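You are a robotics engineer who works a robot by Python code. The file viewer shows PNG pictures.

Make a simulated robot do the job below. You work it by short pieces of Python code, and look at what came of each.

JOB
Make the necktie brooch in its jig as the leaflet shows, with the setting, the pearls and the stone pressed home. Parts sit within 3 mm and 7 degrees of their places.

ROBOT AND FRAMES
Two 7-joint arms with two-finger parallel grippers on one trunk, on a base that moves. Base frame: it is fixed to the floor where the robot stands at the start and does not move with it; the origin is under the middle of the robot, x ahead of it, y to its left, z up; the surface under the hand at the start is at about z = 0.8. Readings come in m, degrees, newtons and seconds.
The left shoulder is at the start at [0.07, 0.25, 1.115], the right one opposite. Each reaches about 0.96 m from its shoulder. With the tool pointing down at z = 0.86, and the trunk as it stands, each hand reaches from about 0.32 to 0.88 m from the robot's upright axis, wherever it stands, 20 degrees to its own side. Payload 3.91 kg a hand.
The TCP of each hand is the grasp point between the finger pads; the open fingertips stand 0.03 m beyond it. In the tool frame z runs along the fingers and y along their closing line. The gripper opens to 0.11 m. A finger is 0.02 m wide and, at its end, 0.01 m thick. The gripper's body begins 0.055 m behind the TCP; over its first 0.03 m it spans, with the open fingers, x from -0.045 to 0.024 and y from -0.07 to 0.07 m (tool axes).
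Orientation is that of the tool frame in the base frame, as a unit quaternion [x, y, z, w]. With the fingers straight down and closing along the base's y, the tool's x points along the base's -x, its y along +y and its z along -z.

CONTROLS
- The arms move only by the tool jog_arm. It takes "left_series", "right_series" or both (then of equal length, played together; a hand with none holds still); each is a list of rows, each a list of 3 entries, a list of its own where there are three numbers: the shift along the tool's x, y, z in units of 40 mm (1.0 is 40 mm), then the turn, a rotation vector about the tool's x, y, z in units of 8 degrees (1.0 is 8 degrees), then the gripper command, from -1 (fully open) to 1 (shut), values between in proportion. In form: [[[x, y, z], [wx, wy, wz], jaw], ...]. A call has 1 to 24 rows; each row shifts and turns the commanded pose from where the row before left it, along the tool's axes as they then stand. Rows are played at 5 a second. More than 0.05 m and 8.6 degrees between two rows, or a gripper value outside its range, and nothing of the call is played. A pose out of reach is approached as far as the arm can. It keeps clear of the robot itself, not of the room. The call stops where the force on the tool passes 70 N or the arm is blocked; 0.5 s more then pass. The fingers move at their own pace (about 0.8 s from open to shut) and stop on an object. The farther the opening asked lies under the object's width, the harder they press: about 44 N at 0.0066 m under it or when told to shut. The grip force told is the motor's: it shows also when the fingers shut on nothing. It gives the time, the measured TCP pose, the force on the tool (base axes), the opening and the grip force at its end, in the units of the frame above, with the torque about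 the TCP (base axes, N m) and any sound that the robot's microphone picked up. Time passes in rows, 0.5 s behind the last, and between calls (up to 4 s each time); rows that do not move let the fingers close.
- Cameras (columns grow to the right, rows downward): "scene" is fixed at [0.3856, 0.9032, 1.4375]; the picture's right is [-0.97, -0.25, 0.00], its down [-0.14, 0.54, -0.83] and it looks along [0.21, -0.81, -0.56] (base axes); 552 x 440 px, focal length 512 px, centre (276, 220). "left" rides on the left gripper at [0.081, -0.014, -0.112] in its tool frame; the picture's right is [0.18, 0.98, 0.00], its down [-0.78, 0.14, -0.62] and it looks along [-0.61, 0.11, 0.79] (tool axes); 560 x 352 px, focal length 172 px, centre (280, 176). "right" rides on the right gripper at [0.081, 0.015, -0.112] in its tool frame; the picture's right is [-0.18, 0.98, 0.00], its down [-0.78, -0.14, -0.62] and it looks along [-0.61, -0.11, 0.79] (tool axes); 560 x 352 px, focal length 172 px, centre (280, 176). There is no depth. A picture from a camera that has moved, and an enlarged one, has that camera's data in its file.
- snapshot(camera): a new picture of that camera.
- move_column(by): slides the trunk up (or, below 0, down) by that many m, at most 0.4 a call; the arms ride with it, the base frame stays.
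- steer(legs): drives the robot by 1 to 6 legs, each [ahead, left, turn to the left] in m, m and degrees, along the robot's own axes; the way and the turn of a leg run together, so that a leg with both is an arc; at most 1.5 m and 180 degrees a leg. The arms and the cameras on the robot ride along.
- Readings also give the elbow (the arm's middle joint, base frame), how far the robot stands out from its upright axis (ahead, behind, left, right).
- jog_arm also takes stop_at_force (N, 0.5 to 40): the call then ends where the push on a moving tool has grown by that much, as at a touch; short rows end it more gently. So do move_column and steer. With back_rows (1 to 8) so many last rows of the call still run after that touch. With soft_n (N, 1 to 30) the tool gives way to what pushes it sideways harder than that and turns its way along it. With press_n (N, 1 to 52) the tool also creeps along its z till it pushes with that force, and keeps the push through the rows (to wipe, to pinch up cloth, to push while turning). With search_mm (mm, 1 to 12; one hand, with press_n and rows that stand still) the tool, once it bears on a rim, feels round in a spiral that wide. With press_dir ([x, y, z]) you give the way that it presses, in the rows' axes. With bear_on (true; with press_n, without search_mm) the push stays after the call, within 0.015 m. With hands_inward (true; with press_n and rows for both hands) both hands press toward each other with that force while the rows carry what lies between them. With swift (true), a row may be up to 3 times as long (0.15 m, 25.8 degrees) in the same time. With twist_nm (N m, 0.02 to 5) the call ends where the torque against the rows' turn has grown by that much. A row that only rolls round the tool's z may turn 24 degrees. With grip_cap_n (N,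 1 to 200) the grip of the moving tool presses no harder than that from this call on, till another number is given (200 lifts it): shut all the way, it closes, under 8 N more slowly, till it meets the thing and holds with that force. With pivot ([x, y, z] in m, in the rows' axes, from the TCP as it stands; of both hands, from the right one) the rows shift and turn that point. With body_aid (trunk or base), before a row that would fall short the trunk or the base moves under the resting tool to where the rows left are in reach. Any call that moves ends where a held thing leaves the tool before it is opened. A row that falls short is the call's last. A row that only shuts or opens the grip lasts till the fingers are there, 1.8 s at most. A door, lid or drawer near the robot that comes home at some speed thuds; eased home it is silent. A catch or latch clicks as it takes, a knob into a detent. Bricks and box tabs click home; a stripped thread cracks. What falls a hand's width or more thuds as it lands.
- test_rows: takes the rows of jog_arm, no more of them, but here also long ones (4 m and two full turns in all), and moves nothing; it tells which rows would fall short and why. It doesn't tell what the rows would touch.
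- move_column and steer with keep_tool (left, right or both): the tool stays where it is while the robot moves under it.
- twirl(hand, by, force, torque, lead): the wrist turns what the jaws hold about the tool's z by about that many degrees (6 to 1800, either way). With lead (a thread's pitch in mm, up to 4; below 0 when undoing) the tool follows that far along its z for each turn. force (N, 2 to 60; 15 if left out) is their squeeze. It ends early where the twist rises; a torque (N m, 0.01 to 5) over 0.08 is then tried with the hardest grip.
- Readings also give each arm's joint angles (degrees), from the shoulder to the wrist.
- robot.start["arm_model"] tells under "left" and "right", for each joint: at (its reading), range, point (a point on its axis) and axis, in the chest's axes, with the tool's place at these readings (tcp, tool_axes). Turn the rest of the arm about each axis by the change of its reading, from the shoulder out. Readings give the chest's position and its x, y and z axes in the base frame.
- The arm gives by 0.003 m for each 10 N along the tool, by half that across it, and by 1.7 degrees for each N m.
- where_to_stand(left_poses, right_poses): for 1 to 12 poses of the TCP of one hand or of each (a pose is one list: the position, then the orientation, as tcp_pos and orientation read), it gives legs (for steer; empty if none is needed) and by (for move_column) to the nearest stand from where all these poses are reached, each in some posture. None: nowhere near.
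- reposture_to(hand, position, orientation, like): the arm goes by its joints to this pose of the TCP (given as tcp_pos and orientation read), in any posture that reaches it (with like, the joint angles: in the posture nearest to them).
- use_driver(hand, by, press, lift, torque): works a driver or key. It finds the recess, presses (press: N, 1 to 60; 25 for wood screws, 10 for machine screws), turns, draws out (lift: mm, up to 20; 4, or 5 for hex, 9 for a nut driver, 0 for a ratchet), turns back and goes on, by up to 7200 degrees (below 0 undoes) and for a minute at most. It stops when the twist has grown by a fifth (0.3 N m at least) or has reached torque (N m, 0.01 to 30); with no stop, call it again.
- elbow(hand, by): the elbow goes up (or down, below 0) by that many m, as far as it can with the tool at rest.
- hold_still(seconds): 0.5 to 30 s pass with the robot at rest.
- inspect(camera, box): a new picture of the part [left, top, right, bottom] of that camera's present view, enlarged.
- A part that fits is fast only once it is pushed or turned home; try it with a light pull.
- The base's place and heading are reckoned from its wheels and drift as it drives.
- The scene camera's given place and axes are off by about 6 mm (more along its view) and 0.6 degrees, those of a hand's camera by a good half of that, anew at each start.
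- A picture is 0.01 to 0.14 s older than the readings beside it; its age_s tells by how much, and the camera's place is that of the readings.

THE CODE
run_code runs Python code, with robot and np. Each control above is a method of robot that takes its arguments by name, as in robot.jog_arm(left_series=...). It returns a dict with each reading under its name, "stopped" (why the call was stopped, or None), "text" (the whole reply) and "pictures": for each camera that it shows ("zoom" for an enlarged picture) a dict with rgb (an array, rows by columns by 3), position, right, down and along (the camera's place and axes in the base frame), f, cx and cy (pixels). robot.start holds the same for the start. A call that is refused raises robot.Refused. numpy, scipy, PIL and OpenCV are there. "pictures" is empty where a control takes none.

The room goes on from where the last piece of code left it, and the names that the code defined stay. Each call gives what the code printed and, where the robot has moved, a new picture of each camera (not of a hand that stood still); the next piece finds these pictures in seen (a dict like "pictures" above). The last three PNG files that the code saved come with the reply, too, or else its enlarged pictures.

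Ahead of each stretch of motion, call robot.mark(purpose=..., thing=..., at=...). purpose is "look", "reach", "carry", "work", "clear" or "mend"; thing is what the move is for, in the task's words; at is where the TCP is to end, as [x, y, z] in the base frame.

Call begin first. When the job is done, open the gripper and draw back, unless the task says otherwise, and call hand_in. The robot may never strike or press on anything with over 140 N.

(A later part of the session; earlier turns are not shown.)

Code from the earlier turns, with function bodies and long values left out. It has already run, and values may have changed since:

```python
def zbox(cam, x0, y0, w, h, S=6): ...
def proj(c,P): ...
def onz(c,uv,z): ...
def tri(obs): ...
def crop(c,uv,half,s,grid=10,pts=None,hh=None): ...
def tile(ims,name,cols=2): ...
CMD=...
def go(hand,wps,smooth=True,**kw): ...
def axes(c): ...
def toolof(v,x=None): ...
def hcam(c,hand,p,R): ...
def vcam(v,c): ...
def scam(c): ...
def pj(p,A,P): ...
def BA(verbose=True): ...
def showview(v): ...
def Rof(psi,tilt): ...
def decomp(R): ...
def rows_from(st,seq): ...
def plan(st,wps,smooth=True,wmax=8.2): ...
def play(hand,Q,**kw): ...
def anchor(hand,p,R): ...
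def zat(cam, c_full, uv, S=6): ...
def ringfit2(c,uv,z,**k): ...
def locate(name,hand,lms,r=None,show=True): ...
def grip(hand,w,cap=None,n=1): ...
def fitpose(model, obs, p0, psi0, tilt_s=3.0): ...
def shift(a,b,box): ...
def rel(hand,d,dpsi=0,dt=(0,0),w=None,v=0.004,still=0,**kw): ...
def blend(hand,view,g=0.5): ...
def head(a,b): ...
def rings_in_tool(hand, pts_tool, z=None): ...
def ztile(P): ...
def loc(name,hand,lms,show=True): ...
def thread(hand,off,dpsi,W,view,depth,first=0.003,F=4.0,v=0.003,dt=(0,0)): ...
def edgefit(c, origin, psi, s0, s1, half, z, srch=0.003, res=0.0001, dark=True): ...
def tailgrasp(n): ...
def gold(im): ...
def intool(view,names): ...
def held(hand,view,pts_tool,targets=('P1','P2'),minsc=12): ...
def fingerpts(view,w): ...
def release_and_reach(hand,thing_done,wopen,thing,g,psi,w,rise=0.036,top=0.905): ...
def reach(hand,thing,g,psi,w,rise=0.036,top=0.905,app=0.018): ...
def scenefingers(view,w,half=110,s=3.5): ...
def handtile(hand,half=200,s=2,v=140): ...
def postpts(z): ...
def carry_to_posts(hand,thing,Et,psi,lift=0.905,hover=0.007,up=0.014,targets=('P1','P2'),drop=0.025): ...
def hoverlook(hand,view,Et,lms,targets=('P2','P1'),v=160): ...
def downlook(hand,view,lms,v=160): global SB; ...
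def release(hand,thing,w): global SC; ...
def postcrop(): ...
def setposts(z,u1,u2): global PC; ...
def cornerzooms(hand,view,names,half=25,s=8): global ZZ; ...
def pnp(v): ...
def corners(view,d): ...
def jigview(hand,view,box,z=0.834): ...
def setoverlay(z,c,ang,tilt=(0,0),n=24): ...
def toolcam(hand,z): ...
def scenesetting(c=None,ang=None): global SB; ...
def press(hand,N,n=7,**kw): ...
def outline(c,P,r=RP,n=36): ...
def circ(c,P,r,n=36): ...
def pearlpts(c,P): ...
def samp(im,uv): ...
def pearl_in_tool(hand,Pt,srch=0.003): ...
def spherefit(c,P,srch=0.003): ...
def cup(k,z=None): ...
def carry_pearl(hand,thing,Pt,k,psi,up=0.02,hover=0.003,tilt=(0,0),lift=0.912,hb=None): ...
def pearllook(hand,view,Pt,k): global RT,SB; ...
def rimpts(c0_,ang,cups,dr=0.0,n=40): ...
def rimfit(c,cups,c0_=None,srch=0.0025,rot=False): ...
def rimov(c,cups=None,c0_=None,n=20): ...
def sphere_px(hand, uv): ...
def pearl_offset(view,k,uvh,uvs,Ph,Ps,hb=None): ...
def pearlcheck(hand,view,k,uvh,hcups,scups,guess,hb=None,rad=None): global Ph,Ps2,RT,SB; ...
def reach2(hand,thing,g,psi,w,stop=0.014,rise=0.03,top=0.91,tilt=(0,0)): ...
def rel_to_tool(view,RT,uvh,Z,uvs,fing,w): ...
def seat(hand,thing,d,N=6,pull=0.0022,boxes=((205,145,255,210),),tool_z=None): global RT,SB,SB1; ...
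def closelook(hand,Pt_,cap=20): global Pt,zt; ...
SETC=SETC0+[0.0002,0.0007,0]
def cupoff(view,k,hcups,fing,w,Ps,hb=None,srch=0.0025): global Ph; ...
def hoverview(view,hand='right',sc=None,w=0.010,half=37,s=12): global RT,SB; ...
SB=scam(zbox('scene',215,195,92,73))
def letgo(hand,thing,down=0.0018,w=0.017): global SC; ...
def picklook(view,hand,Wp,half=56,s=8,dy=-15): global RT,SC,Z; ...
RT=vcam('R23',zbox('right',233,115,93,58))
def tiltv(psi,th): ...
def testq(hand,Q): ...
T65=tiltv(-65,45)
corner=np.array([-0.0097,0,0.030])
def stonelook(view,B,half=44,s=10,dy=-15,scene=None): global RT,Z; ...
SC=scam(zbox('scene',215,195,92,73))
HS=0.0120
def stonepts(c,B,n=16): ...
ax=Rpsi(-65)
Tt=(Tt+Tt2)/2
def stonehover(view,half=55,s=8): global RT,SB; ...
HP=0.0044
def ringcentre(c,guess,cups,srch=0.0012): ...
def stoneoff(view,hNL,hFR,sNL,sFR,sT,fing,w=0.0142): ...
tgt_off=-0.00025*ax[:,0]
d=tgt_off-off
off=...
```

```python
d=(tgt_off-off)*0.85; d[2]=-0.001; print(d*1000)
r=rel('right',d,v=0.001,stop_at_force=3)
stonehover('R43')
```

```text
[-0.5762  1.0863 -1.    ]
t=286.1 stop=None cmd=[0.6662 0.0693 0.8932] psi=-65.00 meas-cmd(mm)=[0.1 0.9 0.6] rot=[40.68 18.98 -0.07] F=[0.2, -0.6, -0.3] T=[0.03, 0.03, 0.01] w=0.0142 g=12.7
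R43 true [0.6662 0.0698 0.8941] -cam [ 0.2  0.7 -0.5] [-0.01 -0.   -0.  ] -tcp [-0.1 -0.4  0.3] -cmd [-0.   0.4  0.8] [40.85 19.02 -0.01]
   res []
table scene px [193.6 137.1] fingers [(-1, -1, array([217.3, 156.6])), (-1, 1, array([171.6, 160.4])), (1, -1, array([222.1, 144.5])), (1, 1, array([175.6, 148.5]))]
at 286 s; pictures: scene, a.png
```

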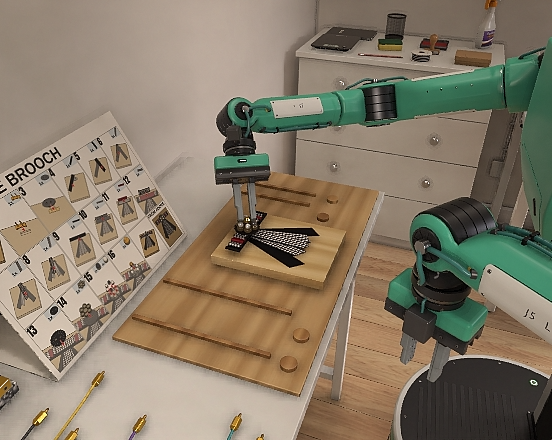

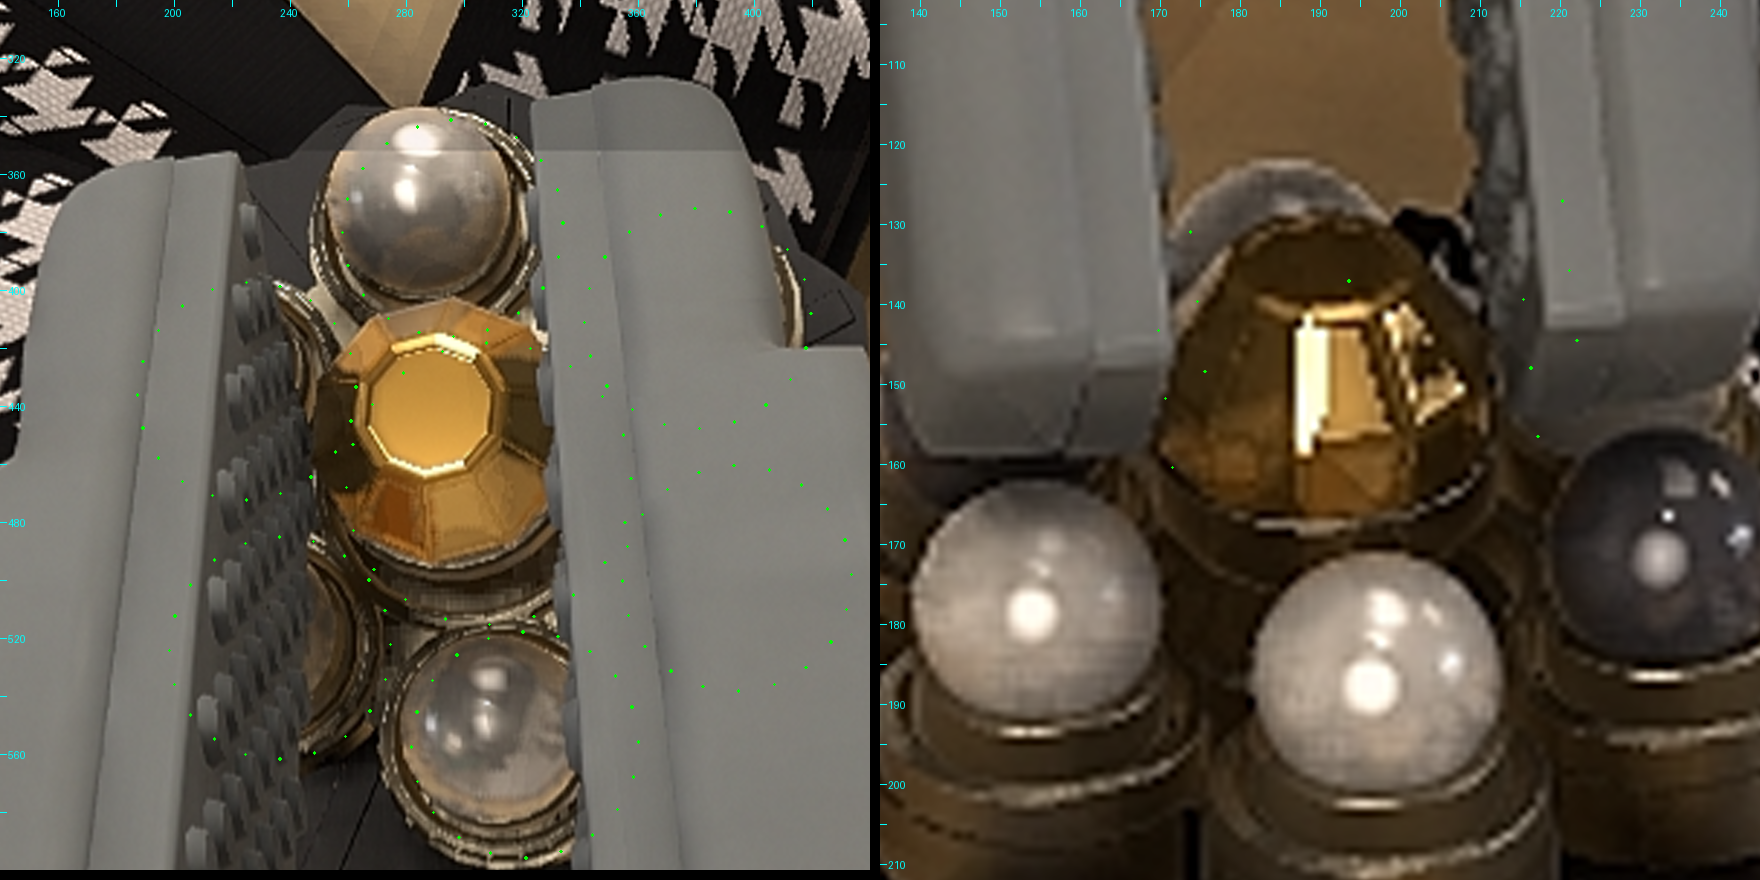

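```python
off=stoneoff('R43',(284.6,368.3),(309.6,550.5),(197.1,186.8),(185.6,137.3),(190.9,135.1),[(1,1,(171.3,147.3)),(1,-1,(218.0,143.1))])
if np.linalg.norm((off-tgt_off)[:2])<0.0008:
    d=(tgt_off-off)*0.7; d[2]=-0.007
    r=rel('right',d,v=0.0008,stop_at_force=4)
    if r['stopped']: CMD['right']['p'][2]=r['right_tcp_pos'][2]
    stonehover('R44')
```

```text
Ps [-0.07 -1.42  4.4 ] Ph [-1.56  0.11  4.4 ]
hand shift [1.27 0.15 0.39] W [0.6618 0.0821 0.8639] in tool [-12.18  -0.    31.11] res [ 0.6 -0.2  0.4  0.1 -0.7  0.1 -0.5  0.   0.9  0.1  0.3]
stone-cup by fingers [-0.11  0.38  3.26] by table [-0.17  0.31  3.5 ] [array([-0.1,  0. ]), array([-0.,  0.])] corner rel ring: lean 0.97 closing -0.00 z 2.54
t=287.9 stop=stopped in row 6 (right hand): the force on the tool changed by as much as was asked; the commanded pose now lies on the row's line, as far along as the tool got cmd=[0.6664 0.0689 0.8862] psi=-65.00 meas-cmd(mm)=[ 1.  -0.5  5.7] rot=[40.73 19.08 -0.07] F=[-0.3, 0.6, 1.1] T=[0.01, 0.04, -0.04] w=0.0142 g=12.8
R44 true [0.6668 0.0683 0.8919] -cam [ 1.   0.2 -0. ] [-0.01  0.   -0.  ] -tcp [-0.6 -0.1  0. ] -cmd [ 0.4 -0.7  0. ] [40.8  19.05 -0.02]
   res []
table scene px [193.4 139.9] fingers [(-1, -1, array([217. , 159.3])), (-1, 1, array([171.5, 163.2])), (1, -1, array([221.9, 147.4])), (1, 1, array([175.5, 151.3]))]
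at 288 s; pictures: scene, a.png
```

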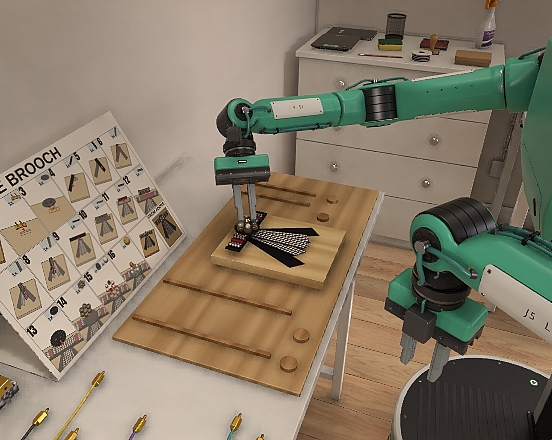

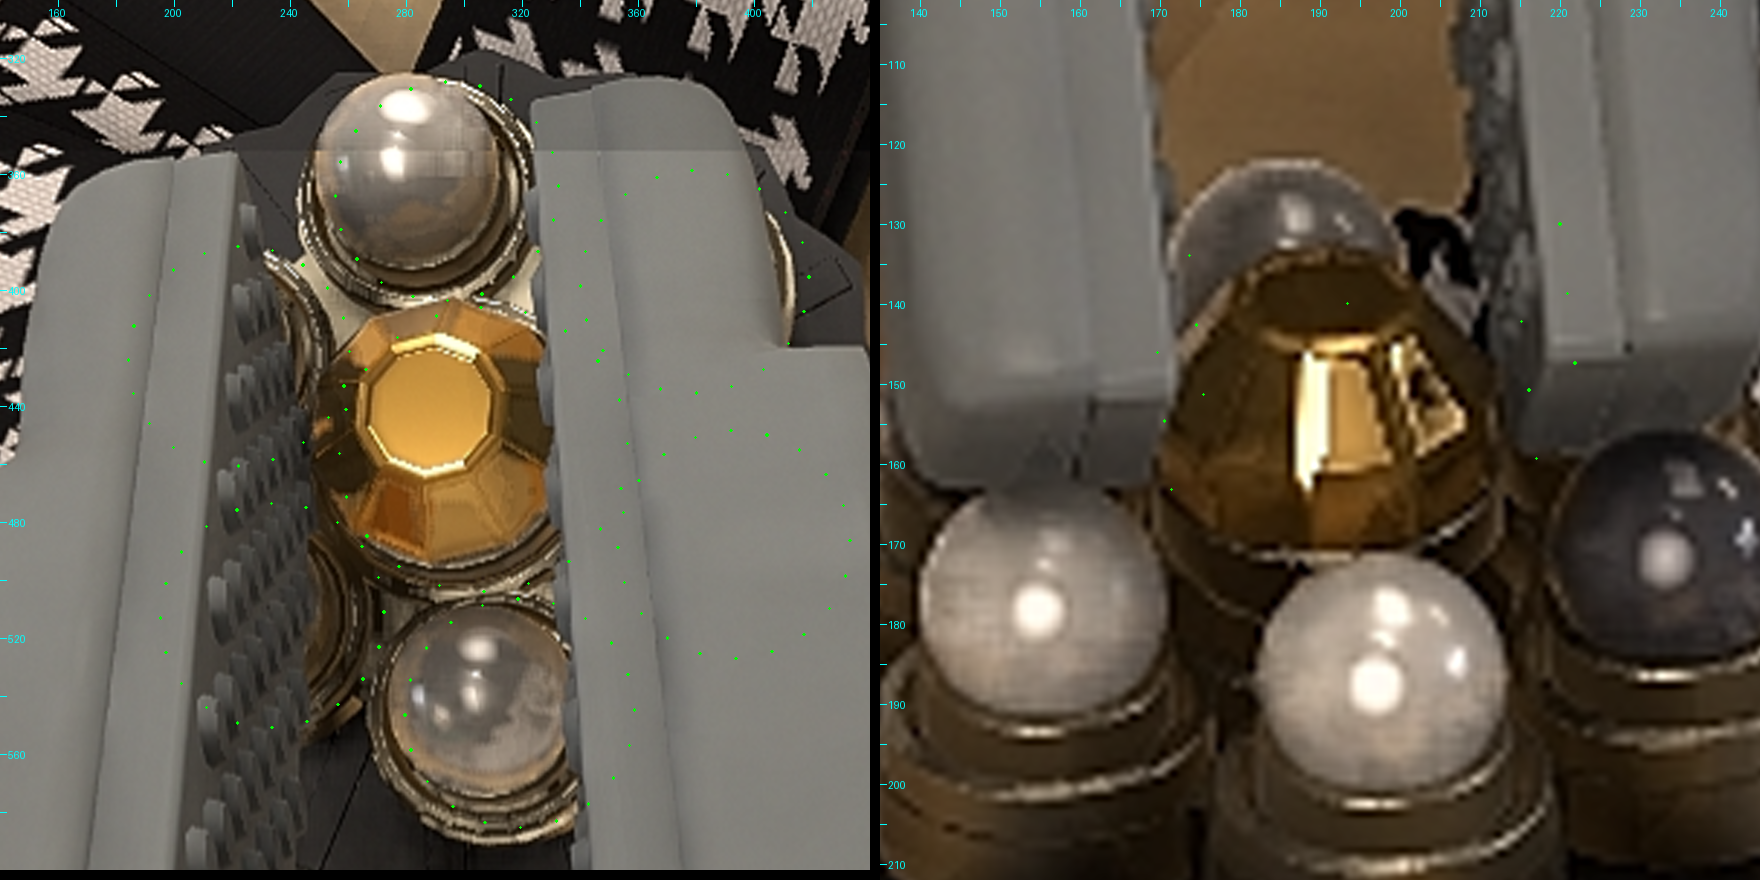

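```python
off=stoneoff('R44',(280.3,357.3),(305.6,540.5),(197.9,186.7),(186.3,137.3),(191.3,139.1),[(1,1,(171.7,151.3)),(1,-1,(218.5,147.0))])
print(off@ax[:,0]*1000,off@ax[:,1]*1000)
tile([crop(RT,(293,450),75,6,grid=10),crop(SB,(191,165),37,12,grid=5)],'a.png')
```

```text
Ps [-0.31 -1.52  4.4 ] Ph [-1.8  -0.26  4.4 ]
hand shift [1.06 0.31 0.09] W [0.6615 0.0818 0.8638] in tool [-9.54 -0.17 30.31] res [ 0.5 -0.2  0.1  0.2 -0.4  0.  -0.3  0.   0.7  0.2  0.1]
stone-cup by fingers [ 0.61 -0.72  0.83] by table [ 0.49 -0.81  1.02] [array([-0.8,  0.1]), array([-0.4,  0.1])] corner rel ring: lean -0.33 closing 0.17 z 0.11
-0.9263606099180097 0.1745048096693583
at 288 s; pictures: a.png
```

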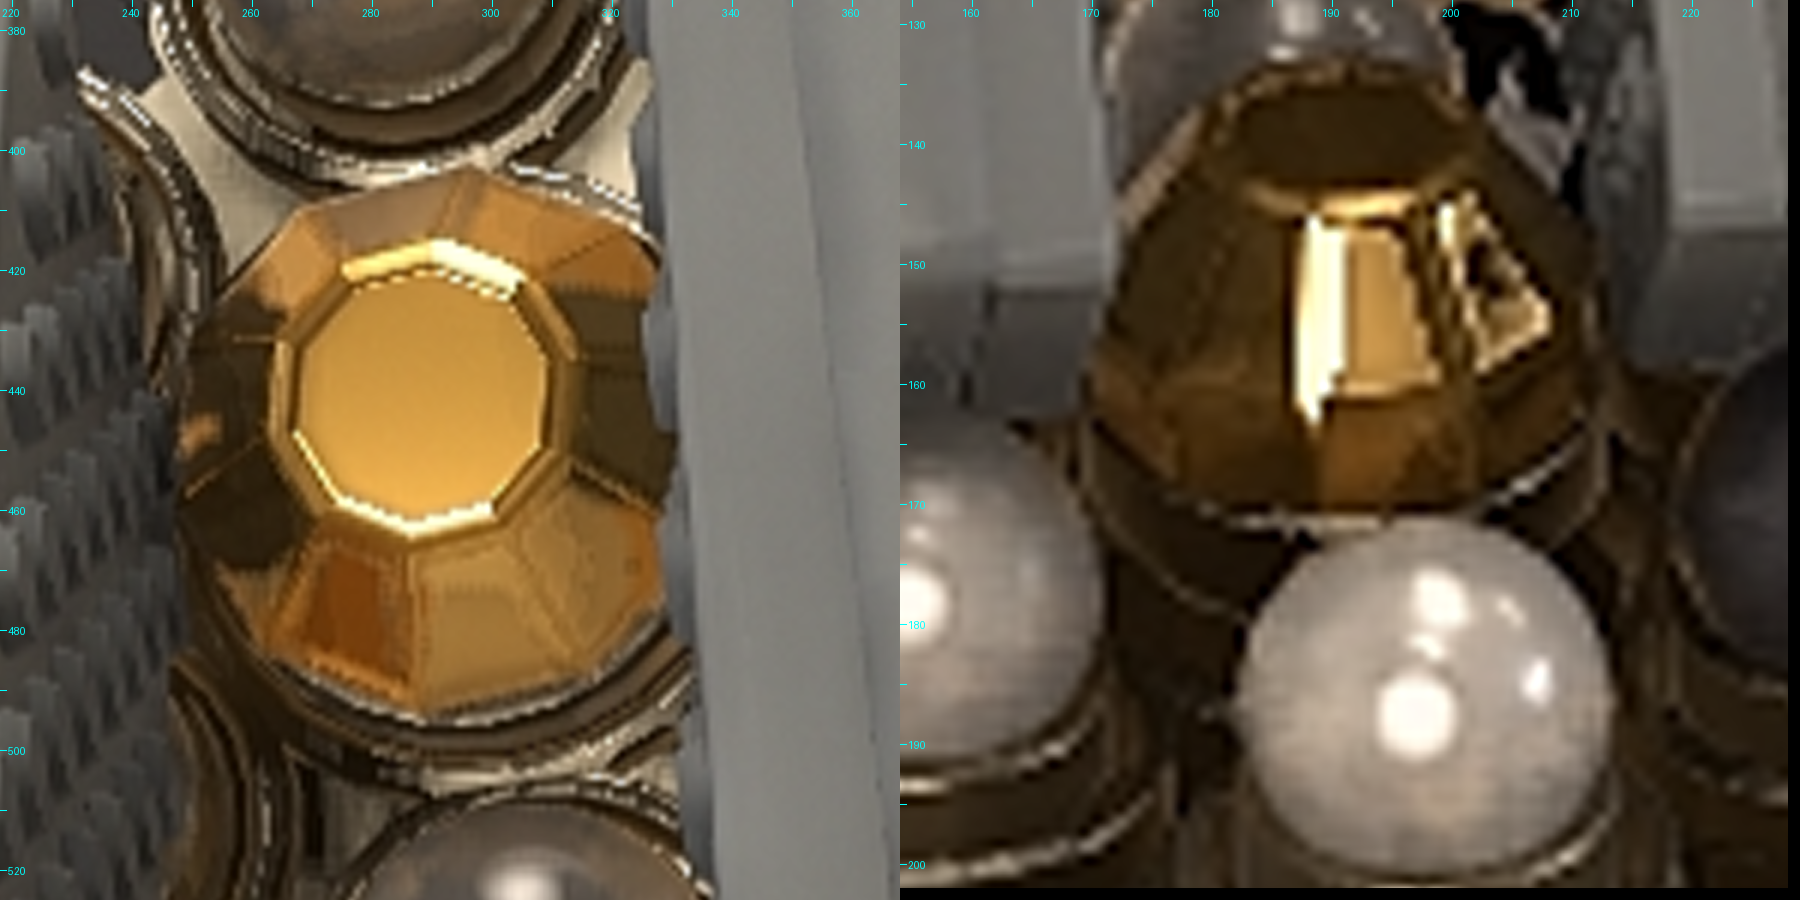

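```python
d=0.0004*ax[:,0]; d[2]=0.0002
r=rel('right',d,v=0.001)
stonehover('R45')
```

```text
t=288.2 stop=None cmd=[0.6662 0.0693 0.8921] psi=-65.00 meas-cmd(mm)=[ 1.3 -0.5 -0.2] rot=[40.73 19.08 -0.07] F=[0.7, 0.0, 0.4] T=[0.03, -0.02, -0.01] w=0.0142 g=12.7
R45 true [0.6669 0.0687 0.892 ] -cam [ 1.   0.2 -0.1] [-0.  0. -0.] -tcp [-0.6 -0.1  0.1] -cmd [ 0.7 -0.6 -0.1] [40.77 19.04 -0.02]
   res []
table scene px [192.8 140.4] fingers [(-1, -1, array([216.4, 159.8])), (-1, 1, array([170.8, 163.7])), (1, -1, array([221.2, 147.9])), (1, 1, array([174.8, 151.9]))]
at 288 s; pictures: scene, a.png
```

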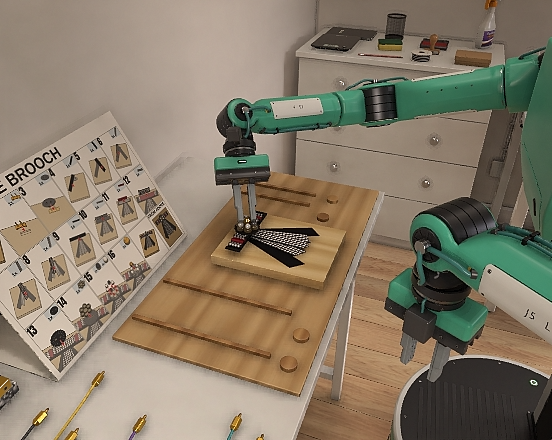

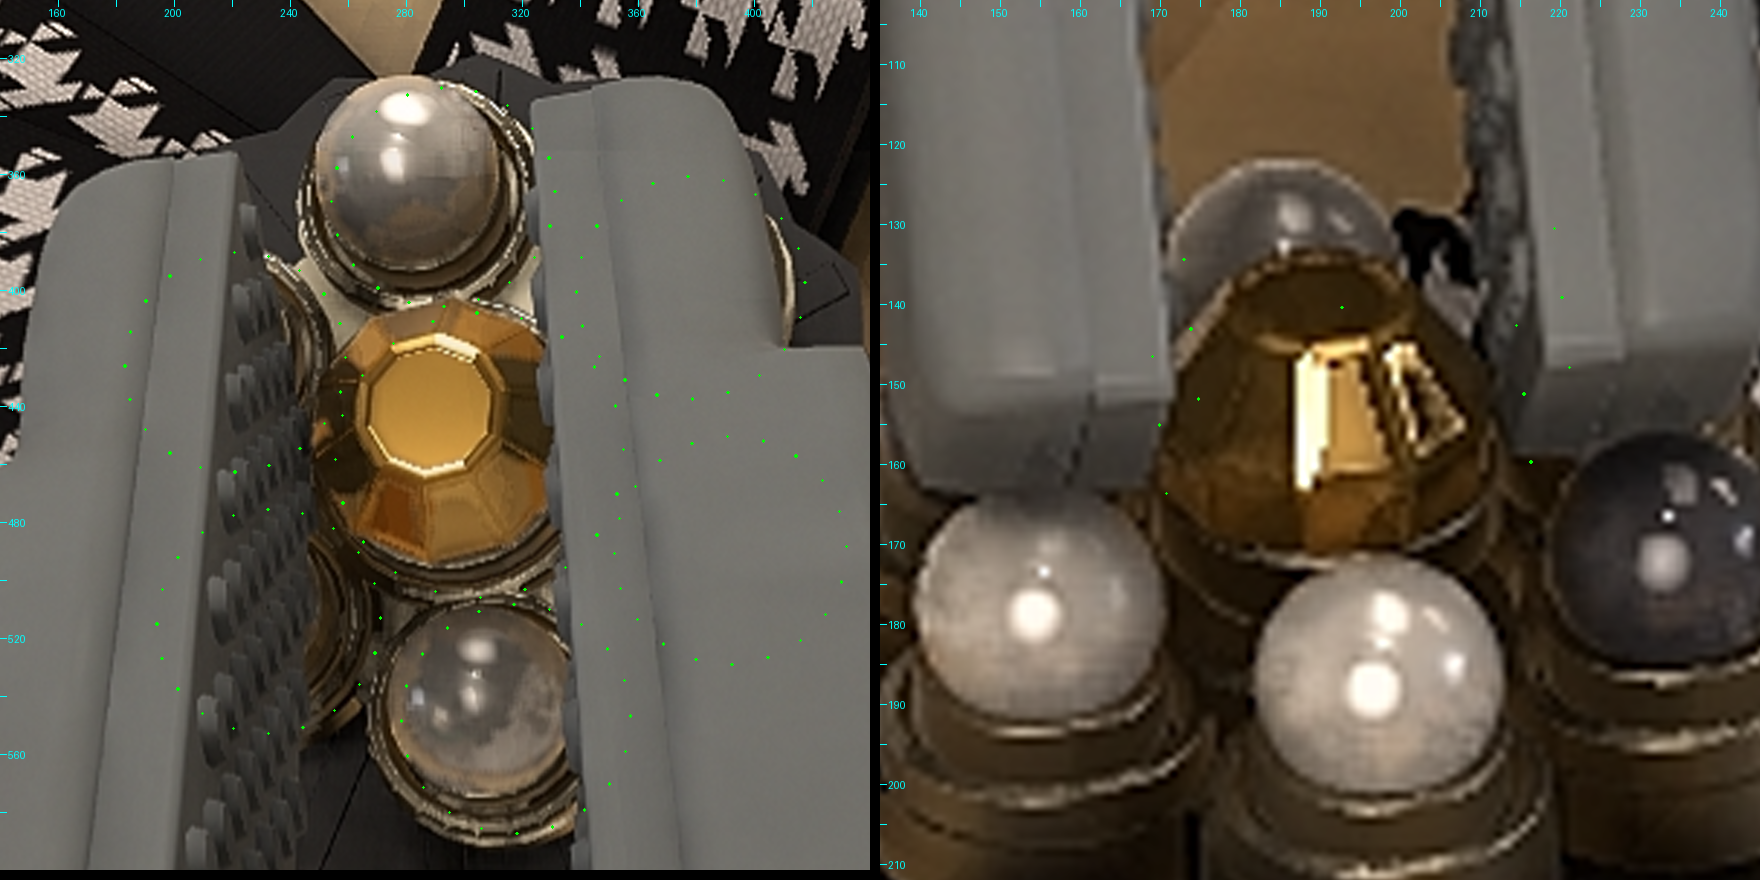

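```python
p=CMD['right']['p']; robot.mark(purpose='clear',thing='stone',at=[float(p[0]),float(p[1]),float(p[2]+0.011)])
r=grip('right',0.0185)
stonehover('R46')
```

```text
t=288.8 stop=None cmd=[0.6662 0.0693 0.8921] psi=-65.00 meas-cmd(mm)=[ 1.8 -0.3 -1.1] rot=[40.66 19.15  0.03] F=[-0.3, 0.3, 0.8] T=[0.03, 0.01, 0.02] w=0.0181 g=0.1
{'left_mean force': [0.04, 0.3, 0.15], 'right_mean force': [0.16, -0.36, 1.21], 'heard': 'pop'}
R46 true [0.6678 0.0689 0.8916] -cam [ 0.4  0.2 -1.1] [-0.    0.    0.01] -tcp [-0.2 -0.1  0.6] -cmd [ 1.6 -0.4 -0.5] [40.73 19.09 -0.11]
   res []
table scene px [190.2 141.1] fingers [(-1, -1, array([219.5, 159.9])), (-1, 1, array([162.6, 164.8])), (1, -1, array([224.3, 148.1])), (1, 1, array([166.3, 153.1]))]
at 289 s; pictures: scene, right, a.png
```

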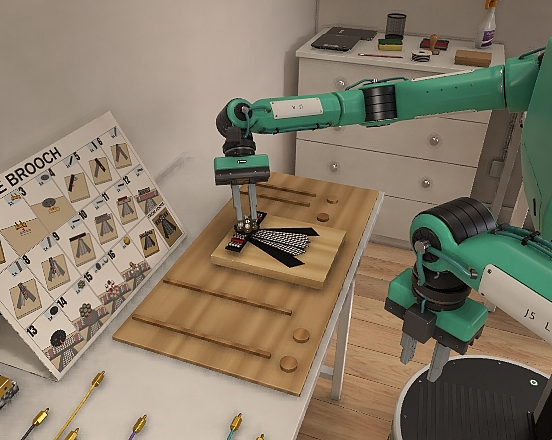

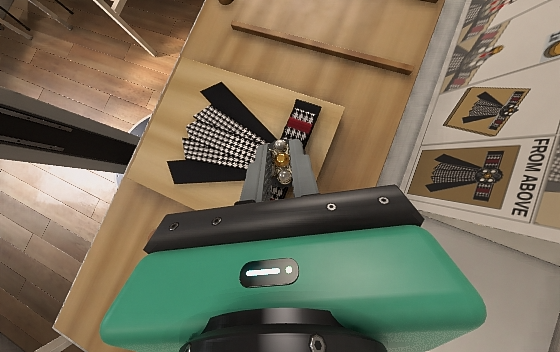

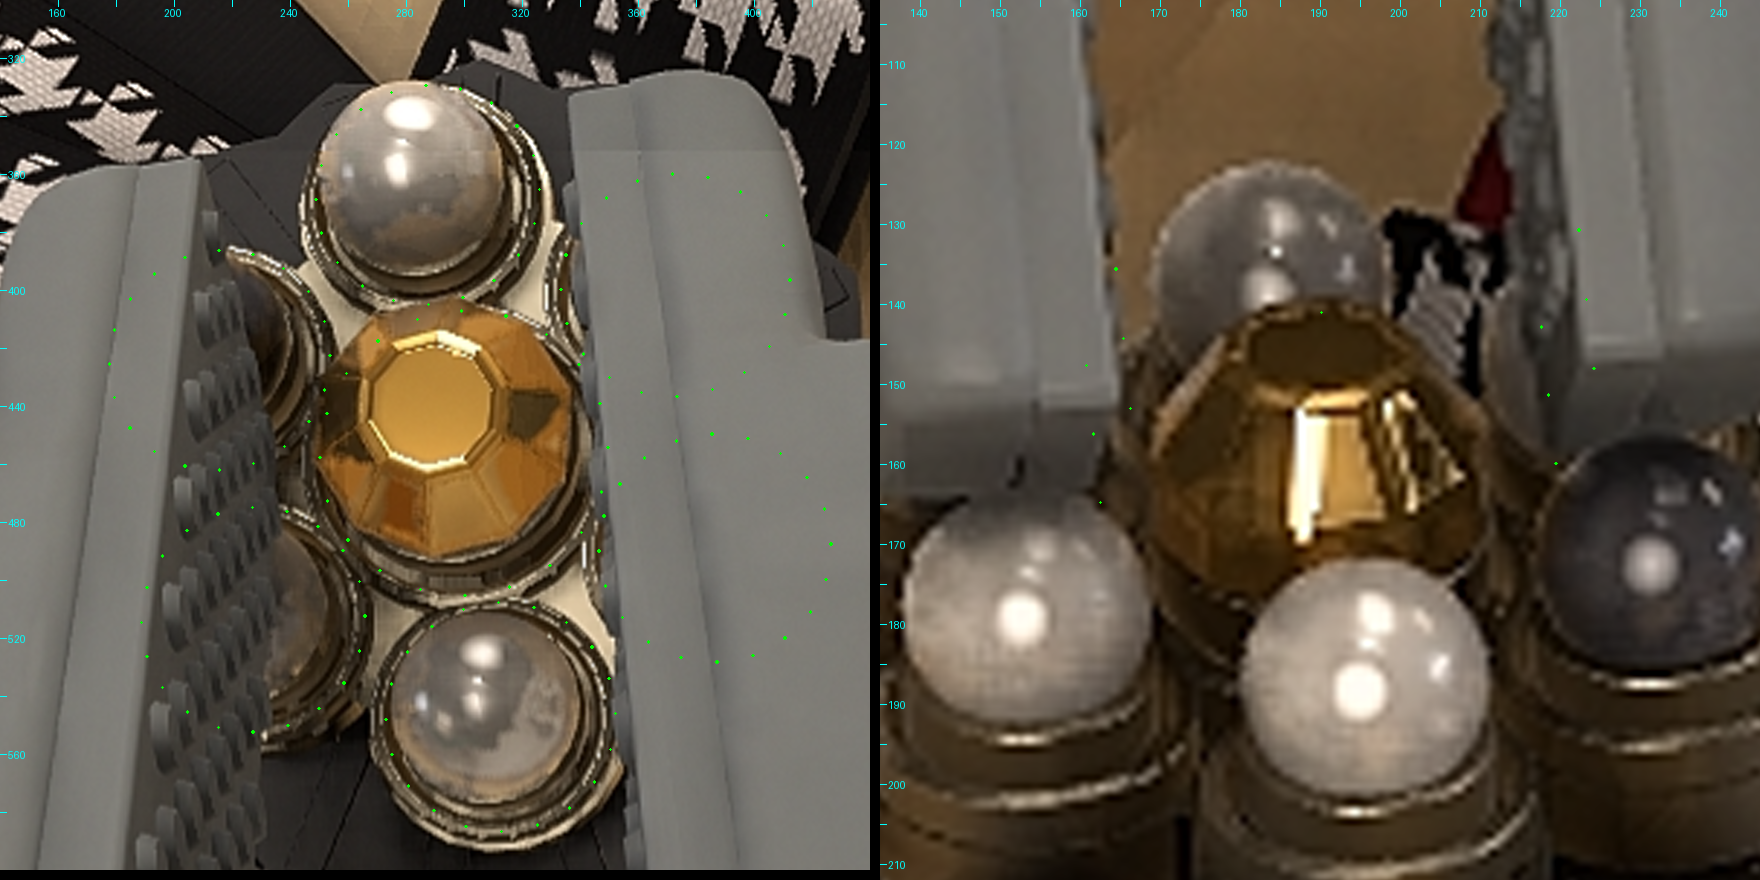

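```python
print(r['text'])
RTb=zbox('right',233,115,93,58*2)
tile([crop(SC,(190,175),85,5.5,grid=10),crop(SB,(190,175),85,5.5,grid=10)],'a.png')
crop(RT,(295,455),140,6,grid=10).save('b.png')
```

```text
time: 288.8
left_tcp_pos: [0.3102, 0.4083, 0.9296]
left_orientation: [-0.502, 0.865, -0.001, -0.001]
left_ft_force: [-0.4, 0.5, -1.0]
left_mean force: [0.04, 0.3, 0.15]
left_ft_torque: [0.01, 0.04, 0.02]
left_gripper_width: 0.0305
left_grasp_force: 0.1
left_joint angles: [85.2, 99.3, -84.8, 142.8, 90.8, -89.5, 103.8]
left_elbow: [0.0244, 0.6494, 1.1238]
right_tcp_pos: [0.668, 0.069, 0.891]
right_orientation: [0.496, 0.779, 0.204, -0.323]
right_ft_force: [-0.3, 0.3, 0.8]
right_mean force: [0.16, -0.36, 1.21]
right_ft_torque: [0.03, 0.01, 0.02]
right_gripper_width: 0.0181
right_grasp_force: 0.1
right_joint angles: [71.8, 10.4, -68.9, 60.3, -72.1, 79.9, -71.4]
right_elbow: [0.449, -0.3056, 1.0025]
right joints allow a turn about the tool's z of: [280.0, -100.0]
trunk travel left (down, up): [-0.553, 0.387]
robot x, y, heading: [-0.002, -0.0001, 0.1]
stands out: [0.788, 0.29, 0.724, 0.388]
chest position: [0.0035, 0.002, 1.1183]
chest axes: [[1.0, 0.0, -0.0031], [0.0, 1.0, -0.0015], [0.0031, 0.0015, 1.0]]
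heard: pop
at 289 s; pictures: a.png, b.png
```

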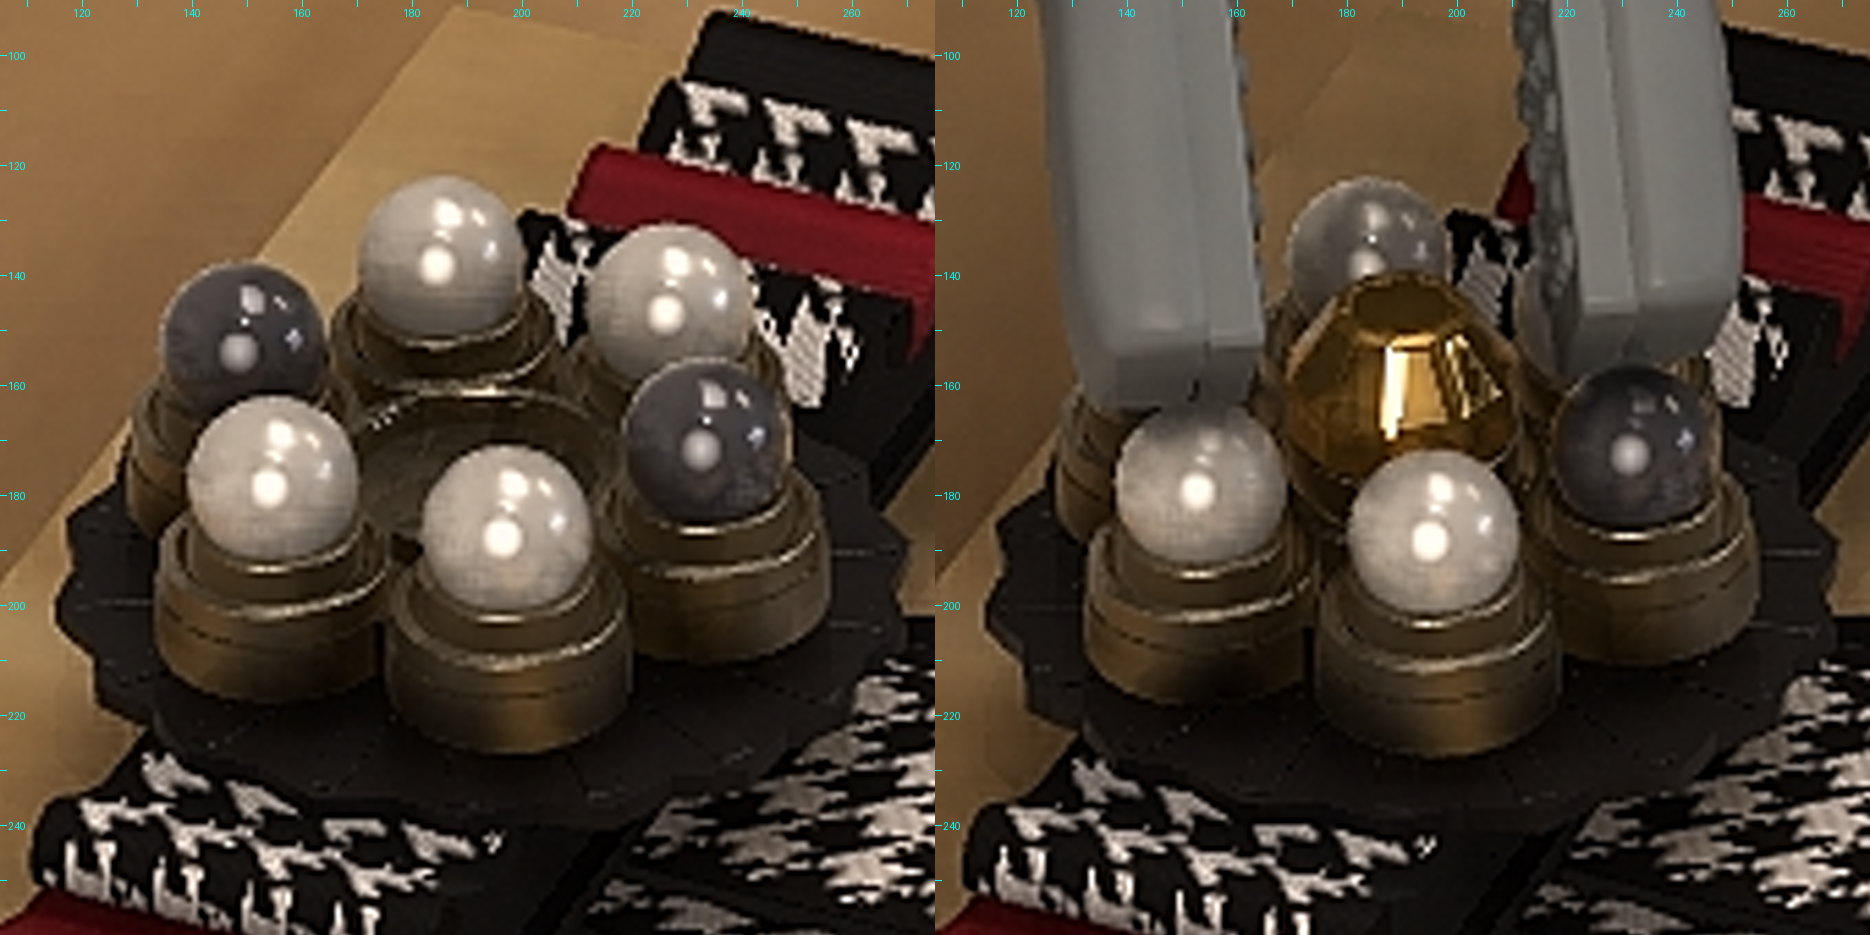

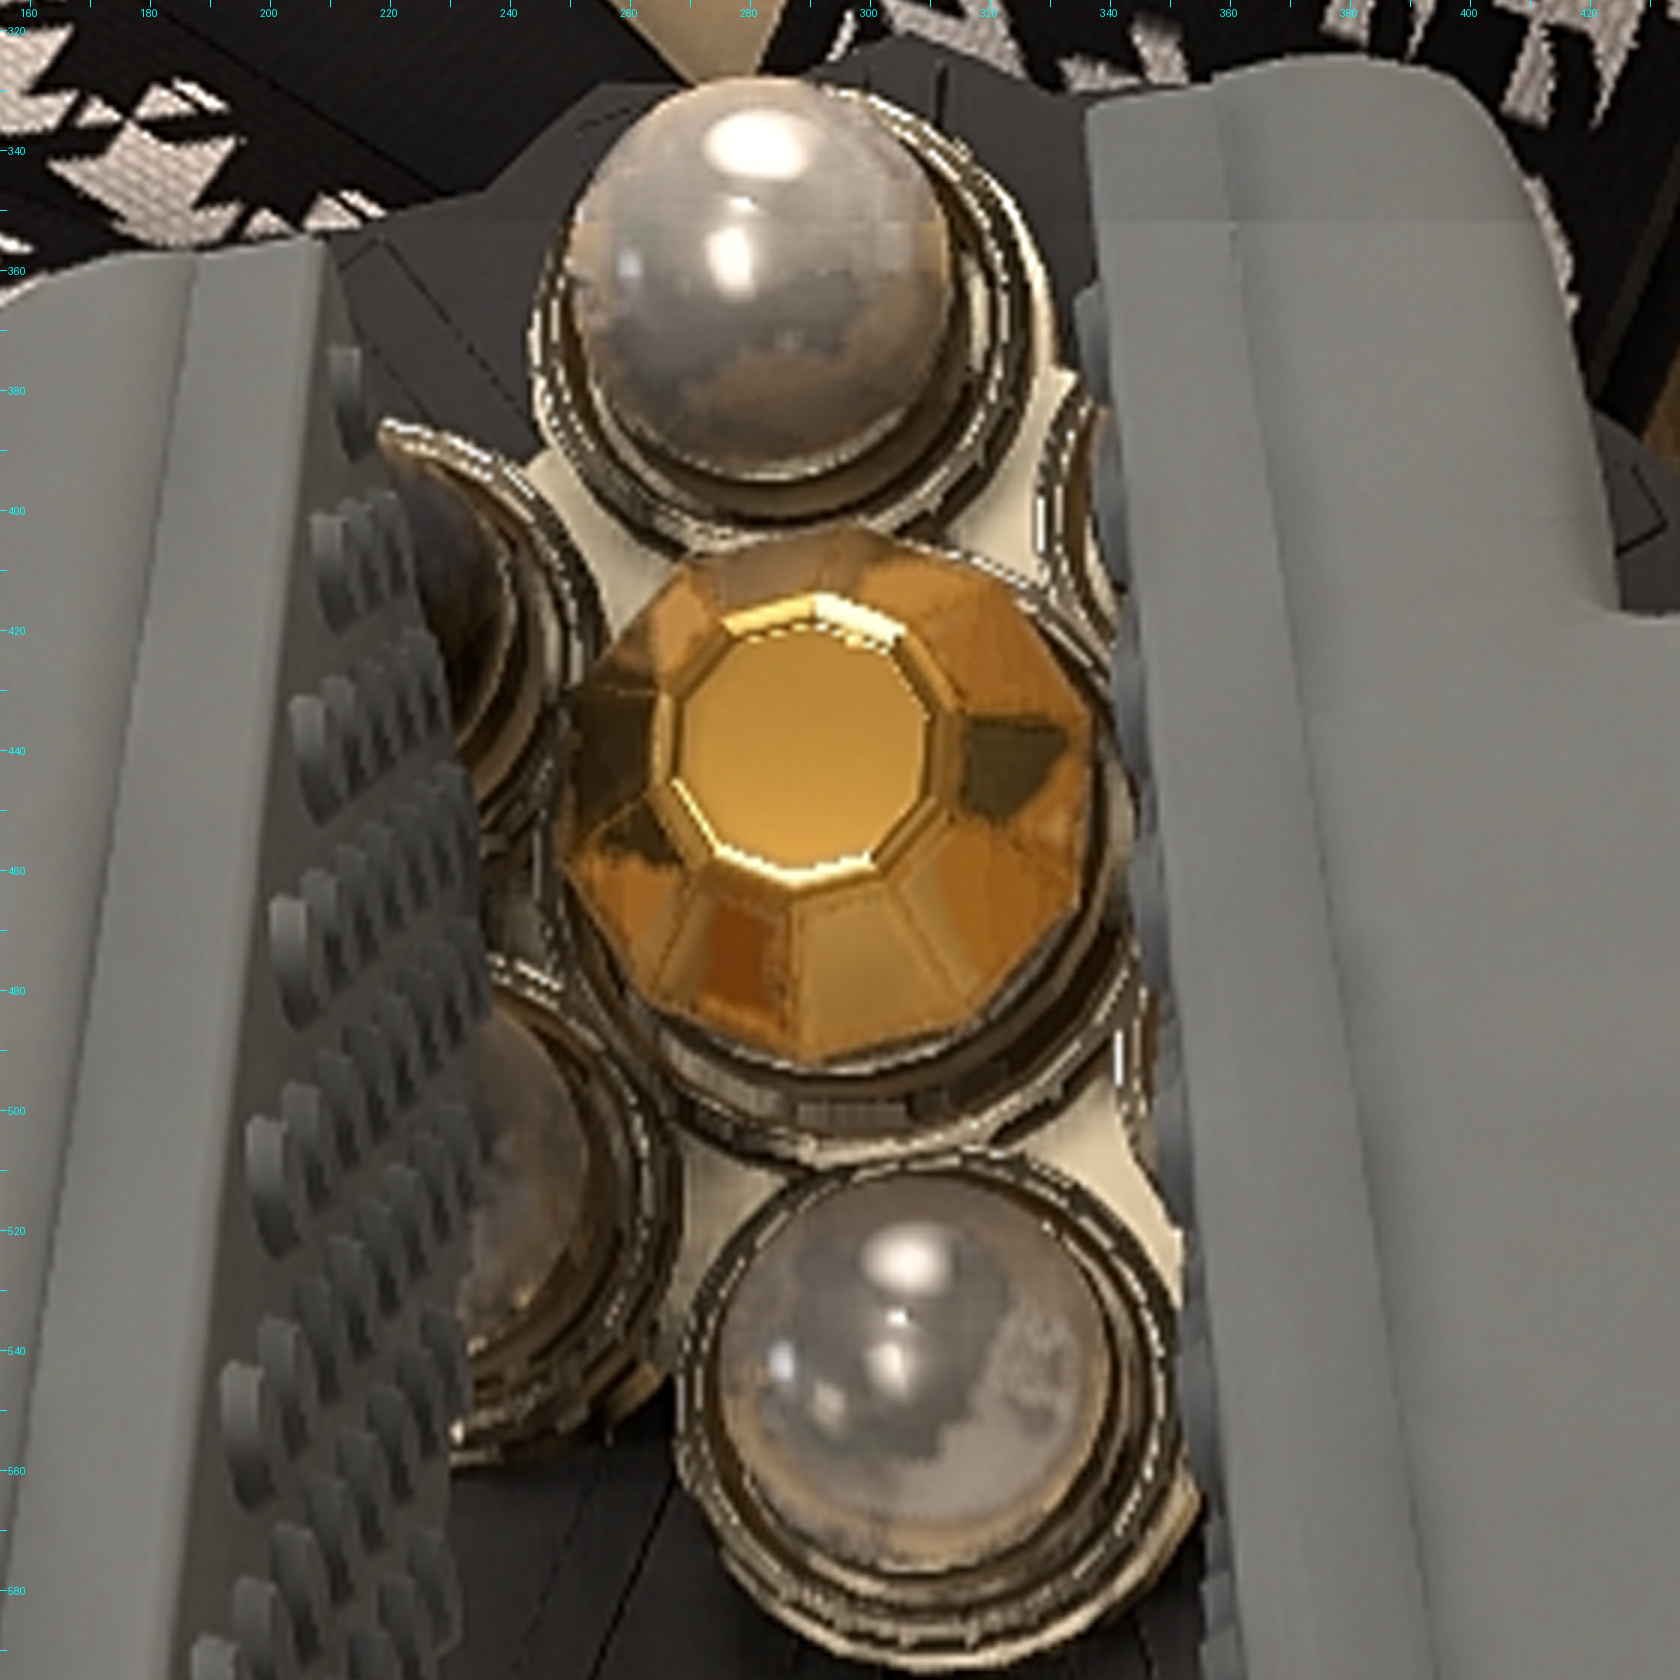

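```python
p=CMD['right']['p'].copy(); robot.mark(purpose='reach',thing='stone',at=[float(p[0]),float(p[1]),float(p[2]+0.006)])
r=go('right',[(p+[0,0,0.0105],None,None,0.003,T65),(p+[0,0,0.0106],None,0.0,0.0001,T65)],smooth=False,grip_cap_n=20)
r=grip('right',0.0)
stonehover('R47')
tile([crop(SC,(190,165),75,6.2,grid=10),crop(SB,(190,165),75,6.2,grid=10)],'b.png')
```

```text
t=290.7 stop=None cmd=[0.6662 0.0693 0.9027] psi=-65.00 meas-cmd(mm)=[ 0.3 -0.2  0.3] rot=[40.75 19.09  0.03] F=[0.5, 0.4, 0.0] T=[-0.02, -0.02, 0.01] w=0.0003 g=27.1
t=291.0 stop=None cmd=[0.6662 0.0693 0.9027] psi=-65.00 meas-cmd(mm)=[ 0.3 -0.2  0.2] rot=[40.75 19.09  0.03] F=[-0.6, -0.1, -0.1] T=[-0.03, -0.01, 0.03] w=0.0003 g=26.4
{'left_mean force': [-0.12, 0.05, -0.04], 'right_mean force': [0.21, 0.22, -0.19]}
R47 true [0.6665 0.0691 0.9034] -cam [-0.1 -0.1 -0.8] [-0.01 -0.    0.  ] -tcp [0.  0.  0.5] -cmd [ 0.3 -0.2  0.7] [40.89 19.09  0.01]
   res []
table scene px [192.8 113. ] fingers [(-1, -1, array([196.3, 134.3])), (-1, 1, array([191. , 134.8])), (1, -1, array([200.8, 121.8])), (1, 1, array([195.4, 122.2]))]
at 291 s; pictures: scene, right, a.png, b.png
```

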